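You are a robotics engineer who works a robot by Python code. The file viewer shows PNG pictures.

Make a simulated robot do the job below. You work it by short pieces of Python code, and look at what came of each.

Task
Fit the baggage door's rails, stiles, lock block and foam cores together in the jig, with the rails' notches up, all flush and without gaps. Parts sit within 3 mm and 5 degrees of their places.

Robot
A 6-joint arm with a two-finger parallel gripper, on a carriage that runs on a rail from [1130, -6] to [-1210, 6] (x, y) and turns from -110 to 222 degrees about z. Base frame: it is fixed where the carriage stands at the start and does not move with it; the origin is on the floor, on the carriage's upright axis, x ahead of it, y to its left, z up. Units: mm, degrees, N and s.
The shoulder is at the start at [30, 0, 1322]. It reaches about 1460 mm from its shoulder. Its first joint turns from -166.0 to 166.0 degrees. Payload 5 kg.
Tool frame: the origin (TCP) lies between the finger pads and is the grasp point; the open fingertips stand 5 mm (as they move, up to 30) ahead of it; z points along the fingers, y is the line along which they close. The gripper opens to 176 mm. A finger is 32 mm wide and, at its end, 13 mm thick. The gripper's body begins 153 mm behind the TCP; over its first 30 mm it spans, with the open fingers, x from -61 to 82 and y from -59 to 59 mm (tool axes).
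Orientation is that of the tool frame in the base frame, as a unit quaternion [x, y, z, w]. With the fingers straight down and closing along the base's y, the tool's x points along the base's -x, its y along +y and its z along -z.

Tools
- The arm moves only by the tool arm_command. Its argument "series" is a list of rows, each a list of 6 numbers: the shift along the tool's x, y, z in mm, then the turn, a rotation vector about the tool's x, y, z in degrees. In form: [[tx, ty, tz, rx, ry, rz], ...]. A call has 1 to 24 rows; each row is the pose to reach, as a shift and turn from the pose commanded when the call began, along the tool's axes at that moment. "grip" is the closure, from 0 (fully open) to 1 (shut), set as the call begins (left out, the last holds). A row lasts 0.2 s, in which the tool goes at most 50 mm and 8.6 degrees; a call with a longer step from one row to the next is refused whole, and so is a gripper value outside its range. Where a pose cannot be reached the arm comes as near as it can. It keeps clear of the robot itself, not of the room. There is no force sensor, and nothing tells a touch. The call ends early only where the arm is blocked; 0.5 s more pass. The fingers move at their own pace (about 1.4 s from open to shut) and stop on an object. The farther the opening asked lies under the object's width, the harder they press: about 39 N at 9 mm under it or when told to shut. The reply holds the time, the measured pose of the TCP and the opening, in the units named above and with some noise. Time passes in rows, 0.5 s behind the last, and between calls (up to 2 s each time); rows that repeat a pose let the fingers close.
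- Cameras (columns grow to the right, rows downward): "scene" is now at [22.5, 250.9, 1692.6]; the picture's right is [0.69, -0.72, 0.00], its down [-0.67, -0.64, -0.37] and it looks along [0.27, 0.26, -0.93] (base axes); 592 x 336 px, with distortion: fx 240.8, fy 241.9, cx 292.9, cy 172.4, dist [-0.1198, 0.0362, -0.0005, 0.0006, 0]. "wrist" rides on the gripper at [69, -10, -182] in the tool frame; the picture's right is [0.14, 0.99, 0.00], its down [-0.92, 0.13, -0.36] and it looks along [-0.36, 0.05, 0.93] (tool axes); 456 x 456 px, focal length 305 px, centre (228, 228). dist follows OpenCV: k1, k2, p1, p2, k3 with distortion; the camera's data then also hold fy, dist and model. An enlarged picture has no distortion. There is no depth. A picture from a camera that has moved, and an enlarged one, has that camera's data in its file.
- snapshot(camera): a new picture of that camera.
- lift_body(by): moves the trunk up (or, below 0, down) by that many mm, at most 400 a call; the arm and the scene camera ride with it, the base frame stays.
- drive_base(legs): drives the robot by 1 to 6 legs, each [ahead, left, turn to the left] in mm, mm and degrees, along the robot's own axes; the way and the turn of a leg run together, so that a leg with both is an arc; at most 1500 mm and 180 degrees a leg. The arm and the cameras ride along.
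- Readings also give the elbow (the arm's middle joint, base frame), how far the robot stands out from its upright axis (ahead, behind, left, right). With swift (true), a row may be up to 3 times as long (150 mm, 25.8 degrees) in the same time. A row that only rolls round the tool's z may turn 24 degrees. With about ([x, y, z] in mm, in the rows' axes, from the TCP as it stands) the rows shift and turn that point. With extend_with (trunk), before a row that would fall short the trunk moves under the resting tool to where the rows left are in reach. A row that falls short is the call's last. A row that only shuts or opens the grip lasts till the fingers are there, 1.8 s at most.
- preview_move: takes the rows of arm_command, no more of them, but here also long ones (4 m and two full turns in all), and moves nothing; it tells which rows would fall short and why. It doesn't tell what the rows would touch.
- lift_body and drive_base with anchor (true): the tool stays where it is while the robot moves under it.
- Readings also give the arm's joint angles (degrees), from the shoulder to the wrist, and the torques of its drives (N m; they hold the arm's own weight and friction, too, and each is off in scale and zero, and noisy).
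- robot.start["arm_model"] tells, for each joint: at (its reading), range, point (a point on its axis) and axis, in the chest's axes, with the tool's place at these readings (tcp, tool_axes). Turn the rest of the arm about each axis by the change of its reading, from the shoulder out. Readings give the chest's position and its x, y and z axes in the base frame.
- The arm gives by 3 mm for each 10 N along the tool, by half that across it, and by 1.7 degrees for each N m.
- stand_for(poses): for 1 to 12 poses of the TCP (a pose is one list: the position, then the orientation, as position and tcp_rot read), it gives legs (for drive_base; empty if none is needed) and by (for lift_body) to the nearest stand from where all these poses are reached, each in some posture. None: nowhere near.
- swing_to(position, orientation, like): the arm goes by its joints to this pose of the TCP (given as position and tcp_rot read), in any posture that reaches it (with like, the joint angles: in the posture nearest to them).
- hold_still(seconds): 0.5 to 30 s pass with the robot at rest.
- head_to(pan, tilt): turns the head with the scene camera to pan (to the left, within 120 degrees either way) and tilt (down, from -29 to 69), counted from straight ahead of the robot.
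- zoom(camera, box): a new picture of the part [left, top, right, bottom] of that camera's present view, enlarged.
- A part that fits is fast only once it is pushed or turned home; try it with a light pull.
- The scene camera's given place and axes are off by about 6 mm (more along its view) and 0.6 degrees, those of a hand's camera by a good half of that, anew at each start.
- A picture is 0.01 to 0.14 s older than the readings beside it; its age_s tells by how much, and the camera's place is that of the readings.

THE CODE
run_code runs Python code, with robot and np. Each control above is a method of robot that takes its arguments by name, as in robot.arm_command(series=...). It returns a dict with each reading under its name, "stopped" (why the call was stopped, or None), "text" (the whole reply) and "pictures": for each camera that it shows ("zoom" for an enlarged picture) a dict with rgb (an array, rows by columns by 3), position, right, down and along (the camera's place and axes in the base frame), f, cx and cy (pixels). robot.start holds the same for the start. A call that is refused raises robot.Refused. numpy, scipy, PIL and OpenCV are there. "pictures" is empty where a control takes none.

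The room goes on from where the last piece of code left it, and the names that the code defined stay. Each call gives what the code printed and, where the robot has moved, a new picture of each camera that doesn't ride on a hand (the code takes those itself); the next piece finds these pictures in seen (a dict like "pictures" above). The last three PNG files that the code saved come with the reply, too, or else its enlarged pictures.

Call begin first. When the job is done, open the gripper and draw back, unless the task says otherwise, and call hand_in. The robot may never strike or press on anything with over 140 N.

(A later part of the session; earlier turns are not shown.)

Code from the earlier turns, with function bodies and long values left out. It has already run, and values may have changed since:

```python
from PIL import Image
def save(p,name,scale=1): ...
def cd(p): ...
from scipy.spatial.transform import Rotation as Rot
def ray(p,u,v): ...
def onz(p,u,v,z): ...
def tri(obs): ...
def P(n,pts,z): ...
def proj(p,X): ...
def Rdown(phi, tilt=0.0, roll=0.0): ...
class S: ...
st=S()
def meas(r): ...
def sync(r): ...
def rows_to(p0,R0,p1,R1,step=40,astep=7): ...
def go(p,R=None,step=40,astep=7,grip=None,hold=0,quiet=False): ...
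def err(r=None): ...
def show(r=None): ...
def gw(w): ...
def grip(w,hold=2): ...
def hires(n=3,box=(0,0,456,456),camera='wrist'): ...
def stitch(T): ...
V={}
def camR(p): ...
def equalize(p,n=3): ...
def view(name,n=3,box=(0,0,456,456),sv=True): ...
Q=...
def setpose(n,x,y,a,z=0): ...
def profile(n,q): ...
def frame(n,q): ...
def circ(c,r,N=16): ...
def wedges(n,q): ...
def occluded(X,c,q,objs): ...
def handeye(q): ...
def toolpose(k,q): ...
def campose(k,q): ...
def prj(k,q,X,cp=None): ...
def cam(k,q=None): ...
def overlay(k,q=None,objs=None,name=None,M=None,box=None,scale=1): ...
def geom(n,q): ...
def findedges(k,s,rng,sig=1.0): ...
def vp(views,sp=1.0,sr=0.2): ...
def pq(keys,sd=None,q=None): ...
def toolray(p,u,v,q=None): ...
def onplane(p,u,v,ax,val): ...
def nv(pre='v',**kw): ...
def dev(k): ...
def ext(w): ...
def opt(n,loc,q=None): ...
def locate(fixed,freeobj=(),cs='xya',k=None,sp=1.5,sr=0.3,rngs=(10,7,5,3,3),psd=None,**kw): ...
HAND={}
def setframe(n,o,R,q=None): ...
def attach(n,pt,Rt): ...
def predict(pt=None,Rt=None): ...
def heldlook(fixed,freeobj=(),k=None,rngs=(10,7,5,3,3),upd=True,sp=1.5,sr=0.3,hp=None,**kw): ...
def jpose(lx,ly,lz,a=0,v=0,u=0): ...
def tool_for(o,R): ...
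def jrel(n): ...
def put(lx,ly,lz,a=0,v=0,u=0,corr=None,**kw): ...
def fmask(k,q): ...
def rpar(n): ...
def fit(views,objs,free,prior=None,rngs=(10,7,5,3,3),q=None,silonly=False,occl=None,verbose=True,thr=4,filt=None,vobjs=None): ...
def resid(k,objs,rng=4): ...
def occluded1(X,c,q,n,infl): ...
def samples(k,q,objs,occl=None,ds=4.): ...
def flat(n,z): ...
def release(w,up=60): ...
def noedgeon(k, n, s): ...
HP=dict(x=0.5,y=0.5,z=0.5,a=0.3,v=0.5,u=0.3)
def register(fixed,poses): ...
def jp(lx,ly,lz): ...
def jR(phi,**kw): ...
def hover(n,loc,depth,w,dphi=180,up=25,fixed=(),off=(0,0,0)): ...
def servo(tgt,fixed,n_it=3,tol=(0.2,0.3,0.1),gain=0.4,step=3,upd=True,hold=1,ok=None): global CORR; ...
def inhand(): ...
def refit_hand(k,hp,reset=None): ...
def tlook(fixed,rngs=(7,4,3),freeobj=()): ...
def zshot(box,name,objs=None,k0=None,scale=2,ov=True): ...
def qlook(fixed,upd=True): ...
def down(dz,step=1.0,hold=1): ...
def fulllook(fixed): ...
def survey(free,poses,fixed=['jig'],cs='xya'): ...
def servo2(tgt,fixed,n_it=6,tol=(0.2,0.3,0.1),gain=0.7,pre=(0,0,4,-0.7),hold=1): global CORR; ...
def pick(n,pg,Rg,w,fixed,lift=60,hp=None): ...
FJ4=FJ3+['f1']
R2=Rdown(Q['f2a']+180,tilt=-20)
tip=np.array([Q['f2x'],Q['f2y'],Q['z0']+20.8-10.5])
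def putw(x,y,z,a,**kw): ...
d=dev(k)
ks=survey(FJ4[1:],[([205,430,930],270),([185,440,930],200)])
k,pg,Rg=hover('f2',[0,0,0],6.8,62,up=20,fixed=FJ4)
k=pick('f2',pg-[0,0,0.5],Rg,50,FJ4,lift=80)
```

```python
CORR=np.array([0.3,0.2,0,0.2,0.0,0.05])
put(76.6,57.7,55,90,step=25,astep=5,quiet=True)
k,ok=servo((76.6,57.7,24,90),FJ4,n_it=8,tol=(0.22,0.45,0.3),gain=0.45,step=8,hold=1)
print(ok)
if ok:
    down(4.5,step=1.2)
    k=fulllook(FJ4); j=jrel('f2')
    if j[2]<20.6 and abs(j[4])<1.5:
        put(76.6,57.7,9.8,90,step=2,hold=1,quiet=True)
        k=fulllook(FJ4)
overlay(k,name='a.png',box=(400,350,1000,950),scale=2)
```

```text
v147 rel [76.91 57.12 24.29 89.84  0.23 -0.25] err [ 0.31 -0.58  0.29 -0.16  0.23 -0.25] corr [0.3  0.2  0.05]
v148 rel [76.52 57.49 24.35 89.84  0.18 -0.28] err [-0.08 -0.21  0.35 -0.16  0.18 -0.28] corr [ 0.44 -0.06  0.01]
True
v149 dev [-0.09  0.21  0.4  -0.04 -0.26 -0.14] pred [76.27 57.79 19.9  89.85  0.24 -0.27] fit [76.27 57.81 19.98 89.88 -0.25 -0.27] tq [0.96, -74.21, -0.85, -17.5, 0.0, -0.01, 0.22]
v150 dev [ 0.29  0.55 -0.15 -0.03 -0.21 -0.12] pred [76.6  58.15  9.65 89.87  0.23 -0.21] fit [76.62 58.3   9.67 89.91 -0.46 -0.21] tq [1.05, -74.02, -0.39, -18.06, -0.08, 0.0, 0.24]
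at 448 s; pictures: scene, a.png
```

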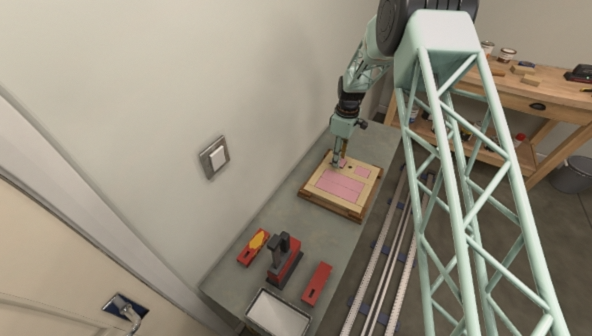

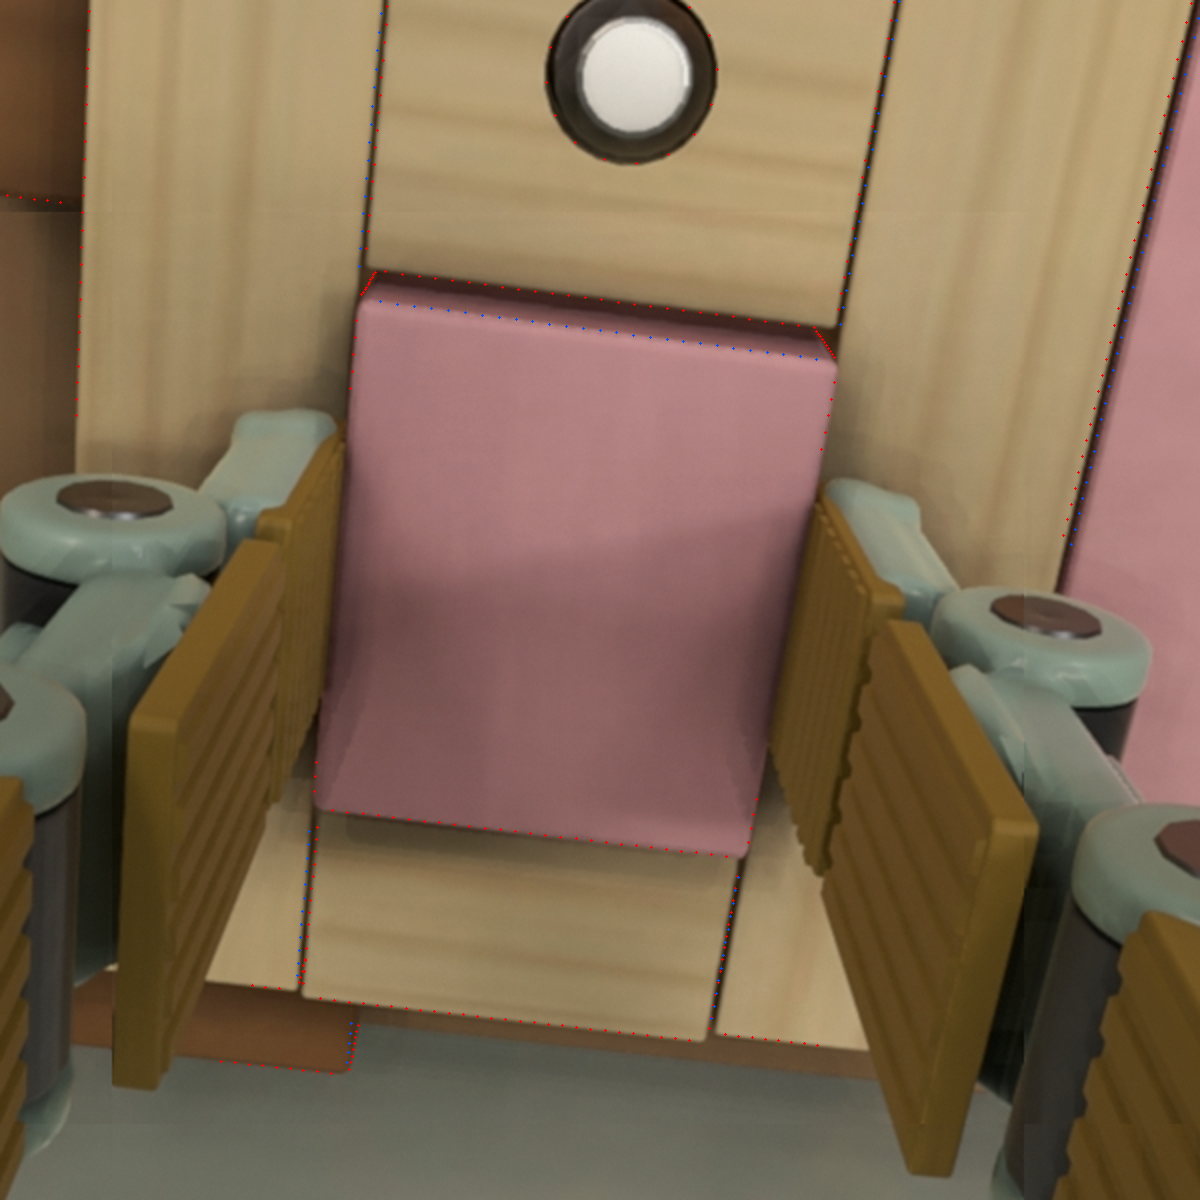

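```python
release(61,60); flat('f2',Q['jz']-Q['z0']+0.35)
FJ5=FJ4+['f2']
ks=survey(FJ5[1:],[([130,390,945],270),([110,415,945],180),([150,430,945],340)])
save(V[ks[0]],'a.png')
go([130,300,960],Rdown(270,tilt=-10),step=25,quiet=True)
go([130,250,905],Rdown(270,tilt=-35),step=20,astep=5,hold=2)
k=locate(FJ5,filt=noedgeon); kl=k; save(V[k],'b.png')
```

```text
pos [208.7 468.1 874.2] err [0.45 1.26 2.31] [ 0.18 -0.23 -0.09] w 60.7 j [-29.9, 57.6, 0.0, 78.5, -0.1, 43.7, -59.6] elb [-101.4, 288.2, 1513.0]
n 3568 median|r| 0.19 inl 0.98
r1 [   0.55 -106.68    0.35    0.01    0.      0.  ]
r2 [  0.21 106.64   0.35   0.02   0.     0.  ]
lk [76.53 -0.41  0.35  0.12  0.    0.  ]
s3 [32.39 -0.87  0.35 90.23  0.    0.  ]
s1 [120.56  -0.33   0.35  90.05   0.     0.  ]
s2 [-120.69    0.42    0.35   90.02    0.      0.  ]
F2 [-13.83  -0.53   0.35  90.08   0.     0.  ]
F1 [-73.37   0.08   0.35  89.94   0.     0.  ]
f1 [ 76.69 -57.7    0.35  90.03   0.     0.  ]
f2 [76.08 57.07  0.35 90.42  0.    0.  ]
pos [130.1 250.6 905.5] err [0.1 0.6 0.5] [ 0.15 -0.38  0.39] w 175.7 j [-4.3, 48.6, 0.0, 110.0, 66.0, 38.8, -145.3] elb [-84.9, 40.9, 1599.2]
n 1216 median|r| 0.31 inl 0.98
v154 dev [ 0.36 -0.4   0.38  0.   -0.33  0.28]
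at 466 s; pictures: scene, a.png, b.png
```

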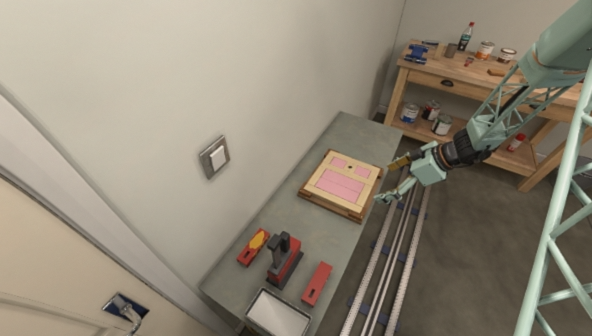

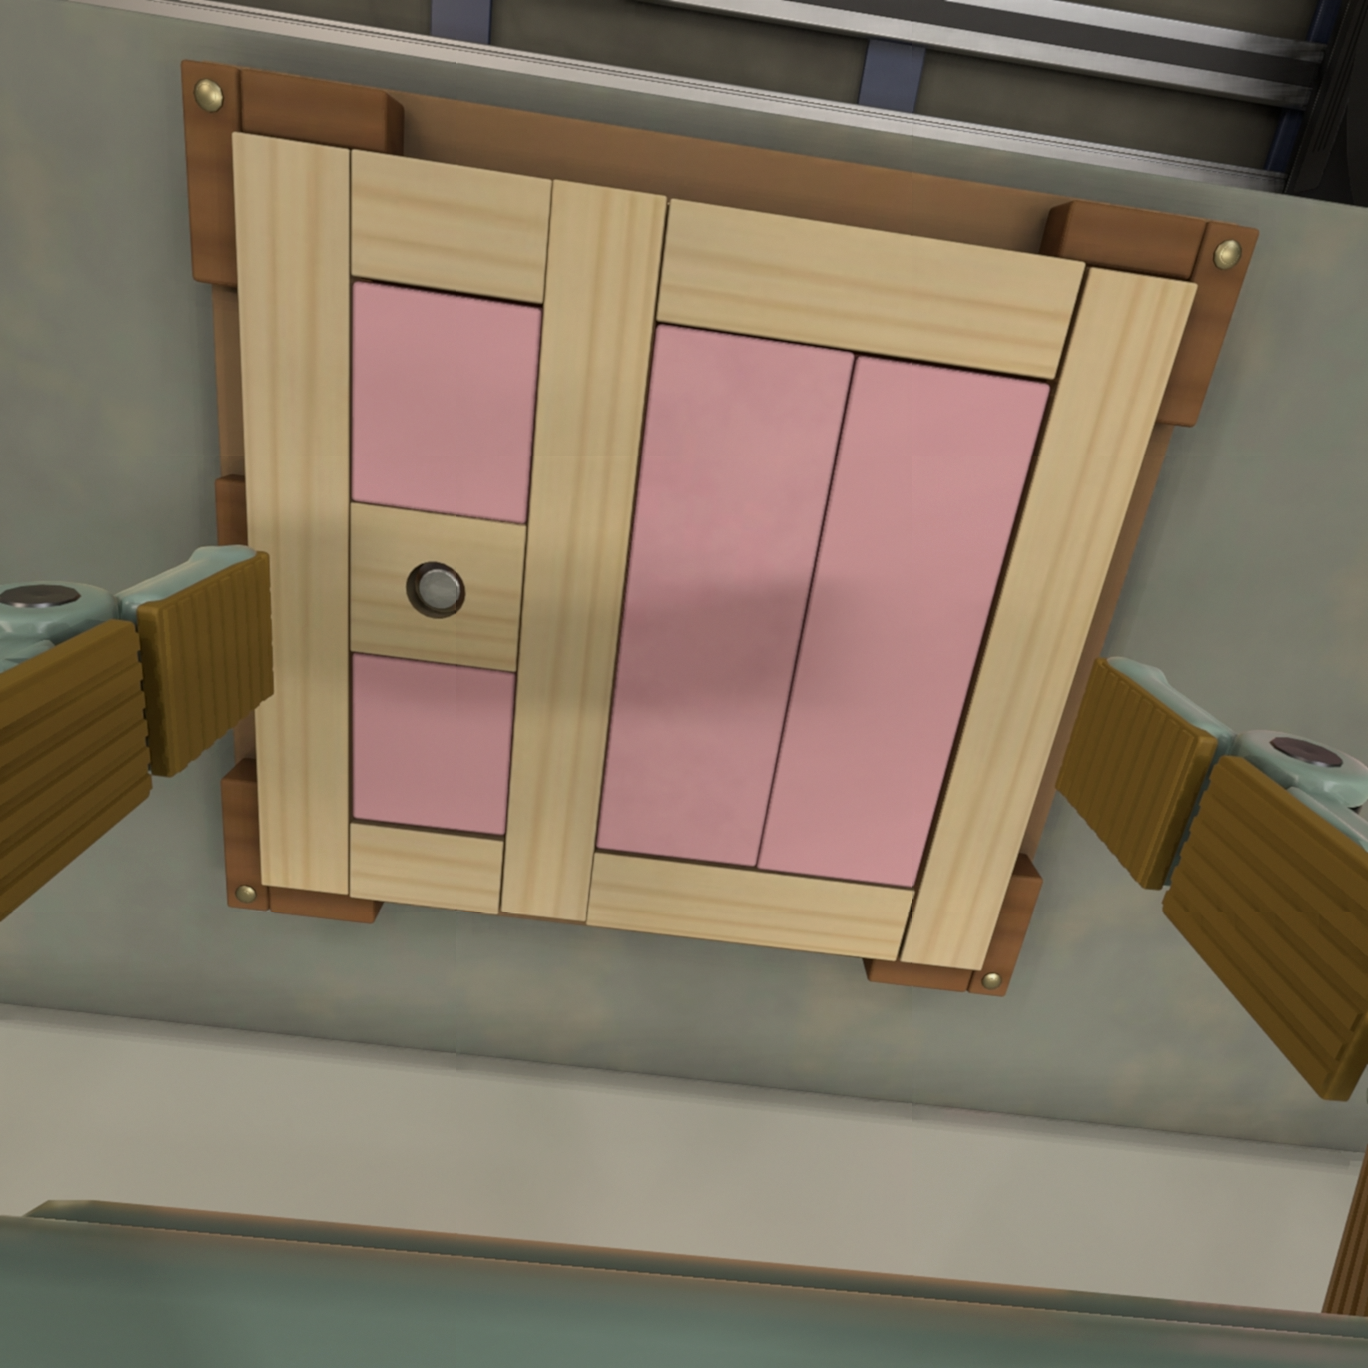

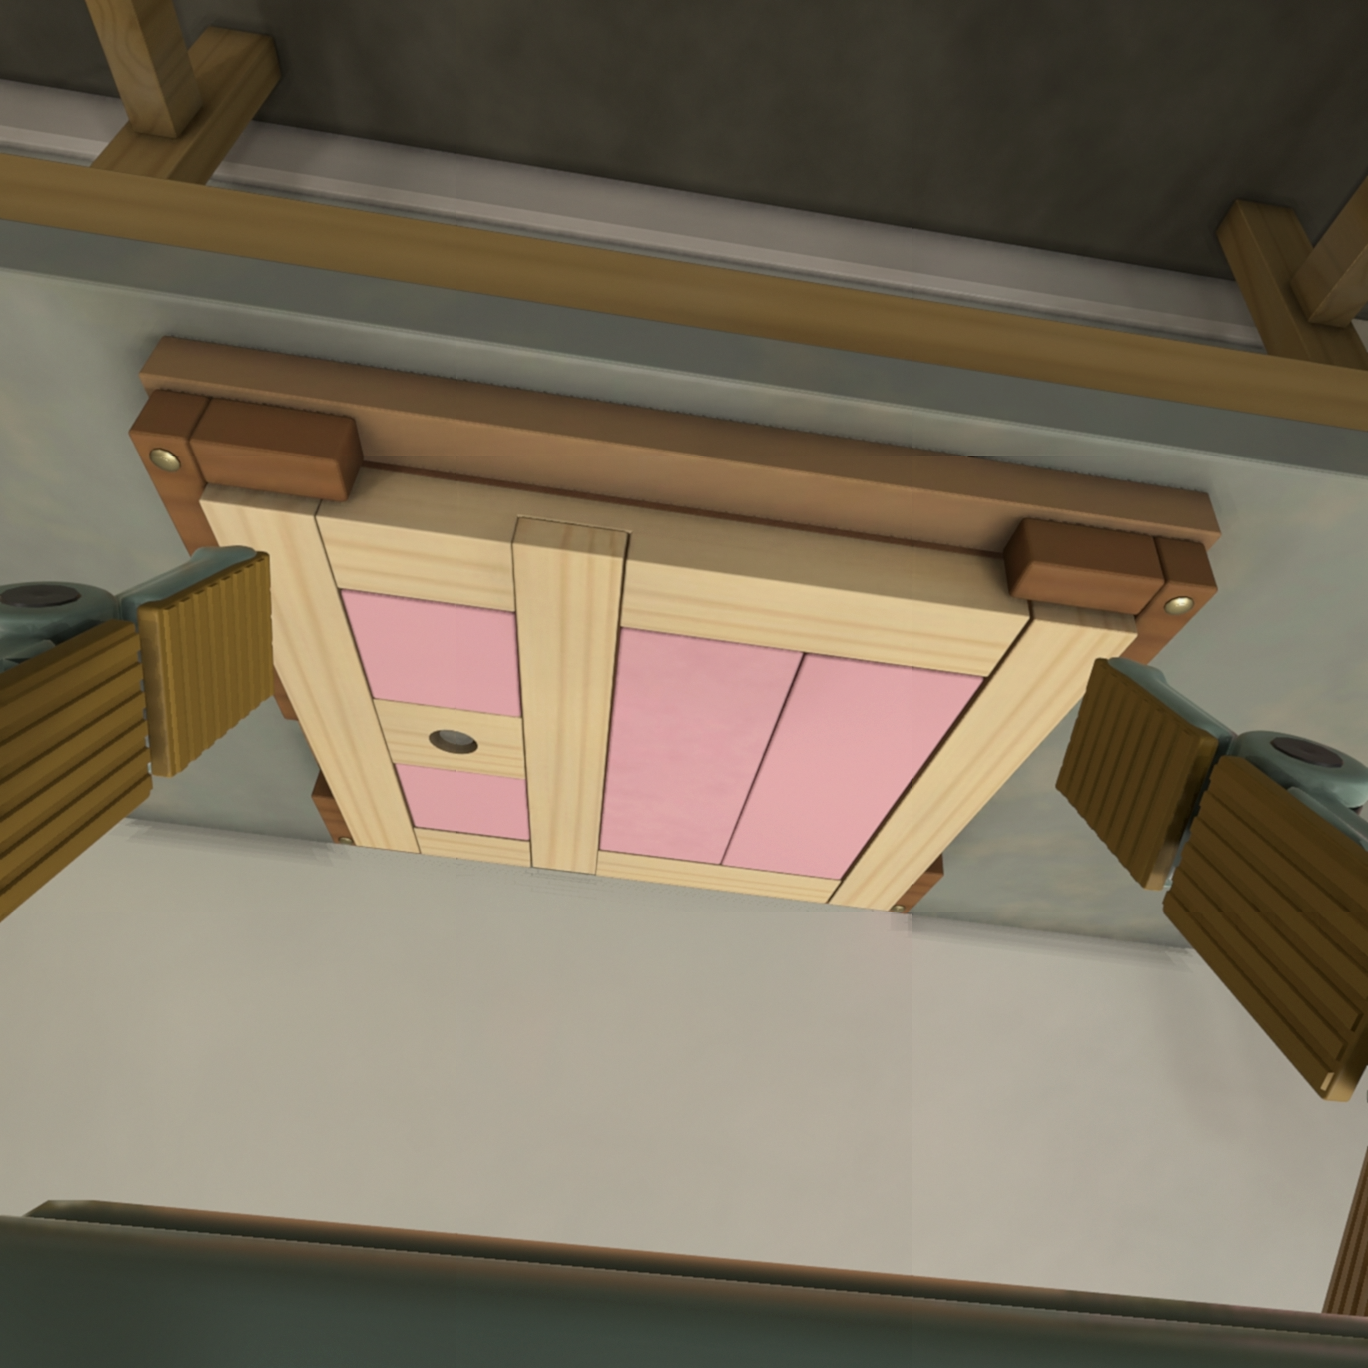

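```python
go([130,300,970],Rdown(270),step=20,astep=4,grip=gw(6),quiet=True)
def nudge(n,phi,start,end,others):
    s=np.array(start,float);e=np.array(end,float);u=(e-s)/np.linalg.norm(e-s)
    go(jp(*s,29.3+60),jR(phi),step=25,hold=1,quiet=True)
    go(jp(*s,29.3+11),step=8,hold=1,quiet=True)
    go(jp(*(e-2.5*u),29.3+11),step=1.5,hold=1,quiet=True)
    k=tlook(others+[n]); d=dev(k); print('dev',d)
    go(jp(*e,29.3+11)-np.r_[u*(d[:2]@u),0],step=0.6,hold=1,quiet=True)
    k=tlook(others,freeobj=[n]); o,R=frame('jig',Q); print(n,jrel(n),'tcp',R.T@(toolpose(k,Q)[0]-o))
    go(jp(*s,29.3+11),step=2.5,quiet=True)
    go(jp(*s,29.3+60),step=12,quiet=True)
_predict=predict
def predict(pt=None,Rt=None):
    if HAND: _predict(pt,Rt)
CORR=np.zeros(6)
nudge('s2',180,(-161,0),(-135.8-16.1,0),['jig','r1','r2','s3','s1','lk'])
nudge('r1',270,(10,-147),(10,-121.9-16.1),['jig','s2','r2','s3','s1','lk'])
nudge('r2',270,(10,146),(10,121.9+16.1),['jig','s2','r1','s3','s1','lk'])
ks=survey(FJ5[1:],[([130,440,950],270),([130,390,945],270),([110,415,945],180),([150,430,945],340)])
save(V[ks[1]],'a.png')
```

```text
dev [ 0.14 -0.11 -0.19  0.28  0.13  0.02]
s2 [-120.37    0.49    0.35   90.13    0.      0.  ] tcp [-152.21   -0.2    40.05]
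dev [ 0.52 -0.53 -0.53 -0.1  -0.14  0.06]
r1 [   0.47 -106.57    0.35    0.06    0.      0.  ] tcp [  10.17 -138.45   39.82]
dev [-0.5   0.57 -0.52 -0.38 -0.16  0.04]
r2 [  0.19 105.8    0.35  -0.2    0.     0.  ] tcp [  9.72 138.21  39.91]
n 4732 median|r| 0.20 inl 0.98
r1 [   0.55 -106.56    0.35    0.05    0.      0.  ]
r2 [  0.33 105.4    0.35  -0.13   0.     0.  ]
lk [76.56 -0.47  0.35  0.13  0.    0.  ]
s3 [32.41 -0.68  0.35 90.12  0.    0.  ]
s1 [120.58  -0.61   0.35  89.99   0.     0.  ]
s2 [-120.3    -0.18    0.35   90.07    0.      0.  ]
F2 [-13.82  -0.58   0.35  90.08   0.     0.  ]
F1 [-73.37  -0.13   0.35  89.94   0.     0.  ]
f1 [ 76.71 -57.72   0.35  89.99   0.     0.  ]
f2 [76.15 56.79  0.35 90.39  0.    0.  ]
at 509 s; pictures: scene, a.png
```

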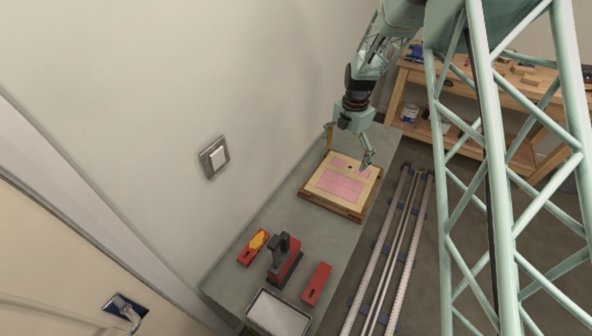

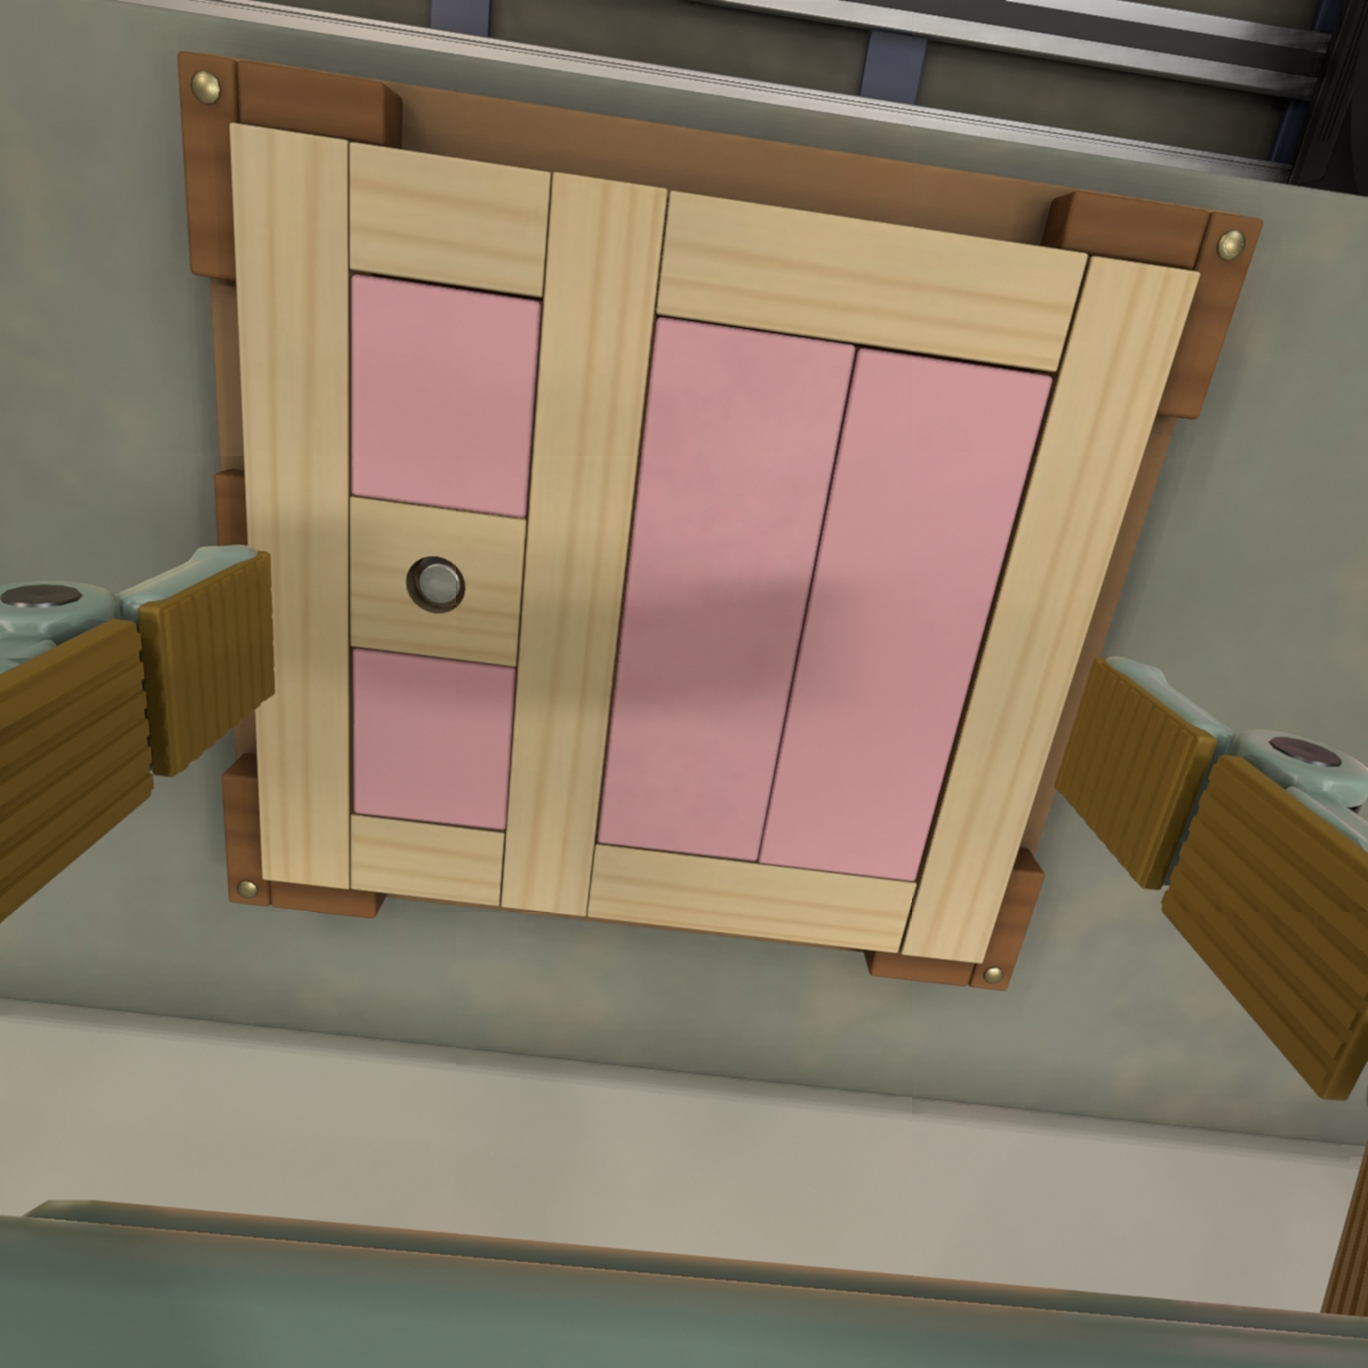

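```python
go([100,410,960],Rdown(250),grip=gw(6),step=25,hold=2,quiet=True)
nudge('s2',180,(-161,0),(-135.15-16.1,0),['jig','r1','r2','s3','s1','lk'])
ks=survey(FJ5[1:],[([110,415,945],180),([130,390,945],270),([150,430,945],340)])
save(V[ks[1]],'a.png')
go([130,300,960],Rdown(270,tilt=-10),step=25,quiet=True)
go([130,200,890],Rdown(270,tilt=-45),step=20,astep=5,hold=2)
k=locate(FJ5,filt=noedgeon); Image.fromarray(V[k]['rgb'][380:900,150:1250]).rotate(180).save('b.png')
go([130,180,1000],Rdown(270,tilt=-15),step=20,astep=5,quiet=True)
go([130,120,1080],Rdown(230),step=25,grip=0,hold=2)
c=proj(robot.snapshot(camera='scene')['pictures']['scene'],[-100,440,830])[0]
save(robot.zoom(camera='scene',box=[c[0]-110,c[1]-95,c[0]+110,c[1]+115])['pictures']['zoom'],'c.png',2)
```

```text
dev [-0.2   0.02 -0.29  0.02 -0.02  0.08]
s2 [-119.53   -0.26    0.35   90.1     0.      0.  ] tcp [-151.43   -0.59   39.87]
n 3629 median|r| 0.21 inl 0.98
r1 [   0.66 -106.55    0.35    0.05    0.      0.  ]
r2 [  0.43 105.42   0.35  -0.13   0.     0.  ]
lk [76.59 -0.44  0.35  0.09  0.    0.  ]
s3 [32.46 -0.69  0.35 90.12  0.    0.  ]
s1 [120.62  -0.63   0.35  89.99   0.     0.  ]
s2 [-119.39   -0.29    0.35   90.09    0.      0.  ]
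F2 [-13.8   -0.58   0.35  90.08   0.     0.  ]
F1 [-73.3   -0.16   0.35  89.96   0.     0.  ]
f1 [ 76.72 -57.73   0.35  90.01   0.     0.  ]
f2 [76.14 56.79  0.35 90.39  0.    0.  ]
pos [132.3 199.3 891. ] err [ 2.3 -0.7  1. ] [ 0.08 -0.21  0.09] w 176.1 j [3.2, 52.9, 0.0, 109.4, 70.7, 48.5, -156.5] elb [-55.0, -26.9, 1561.8]
n 786 median|r| 0.27 inl 0.95
v170 dev [ 2.45 -1.84 -0.52 -0.01 -0.28  0.1 ]
pos [ 130.1  120.3 1080.5] err [0.1 0.3 0.5] [-0.    0.    0.05] w 176.1 j [-9.0, 32.4, 0.0, 104.9, 0.0, 42.6, -41.1] elb [-215.8, 64.4, 1729.9]
at 538 s; pictures: scene, a.png, b.png, c.png
```

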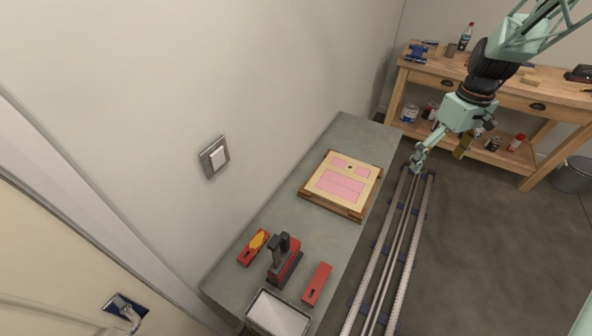

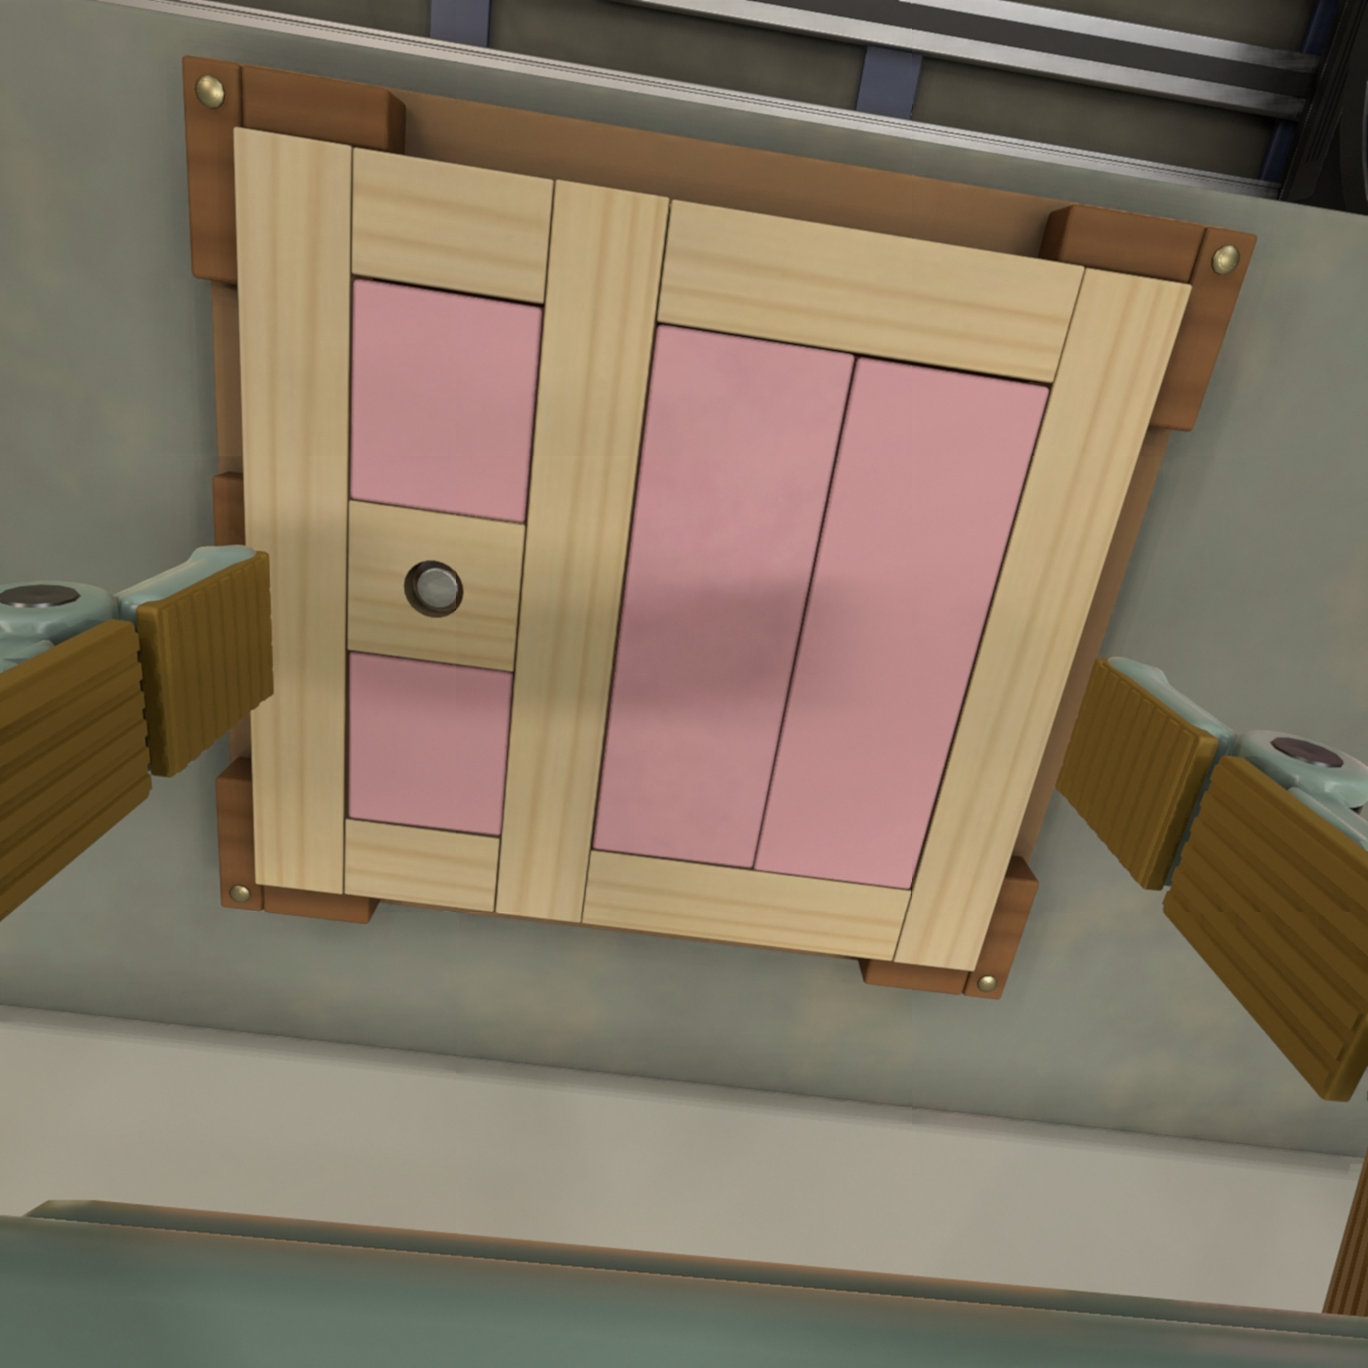

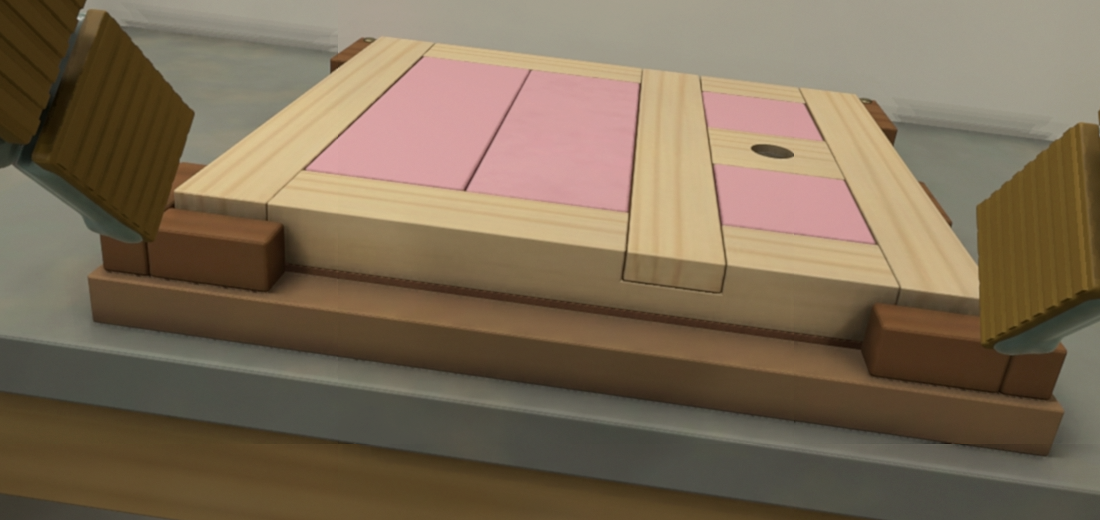

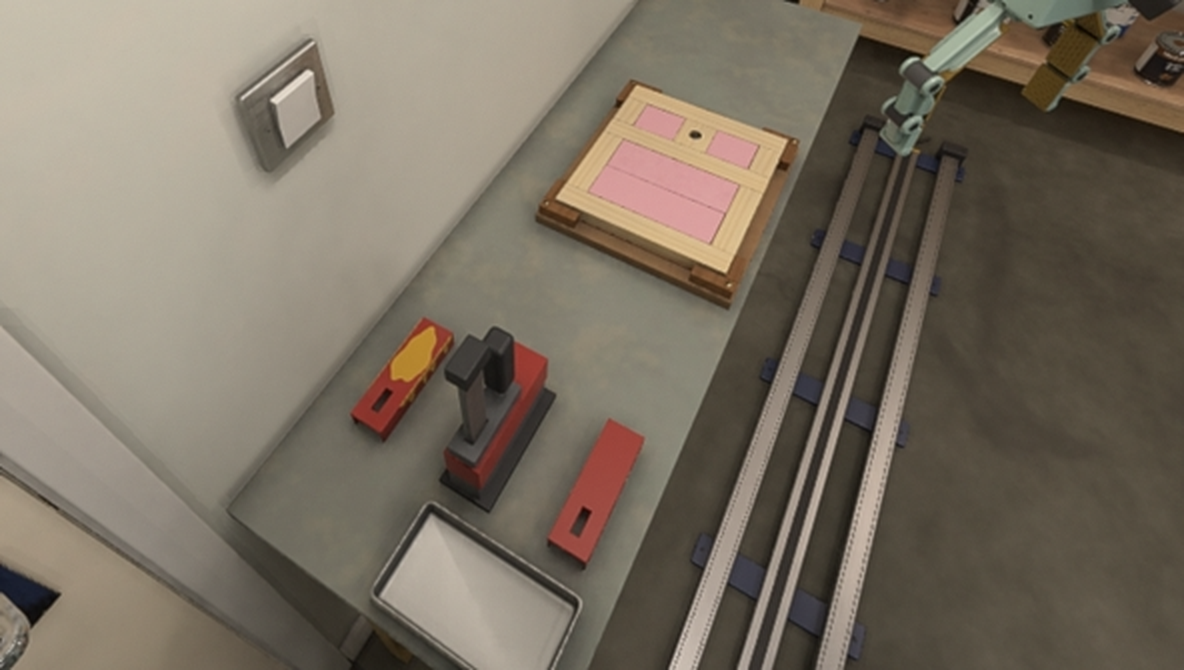

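Request:
hand_in()

```text
Handed in.
```

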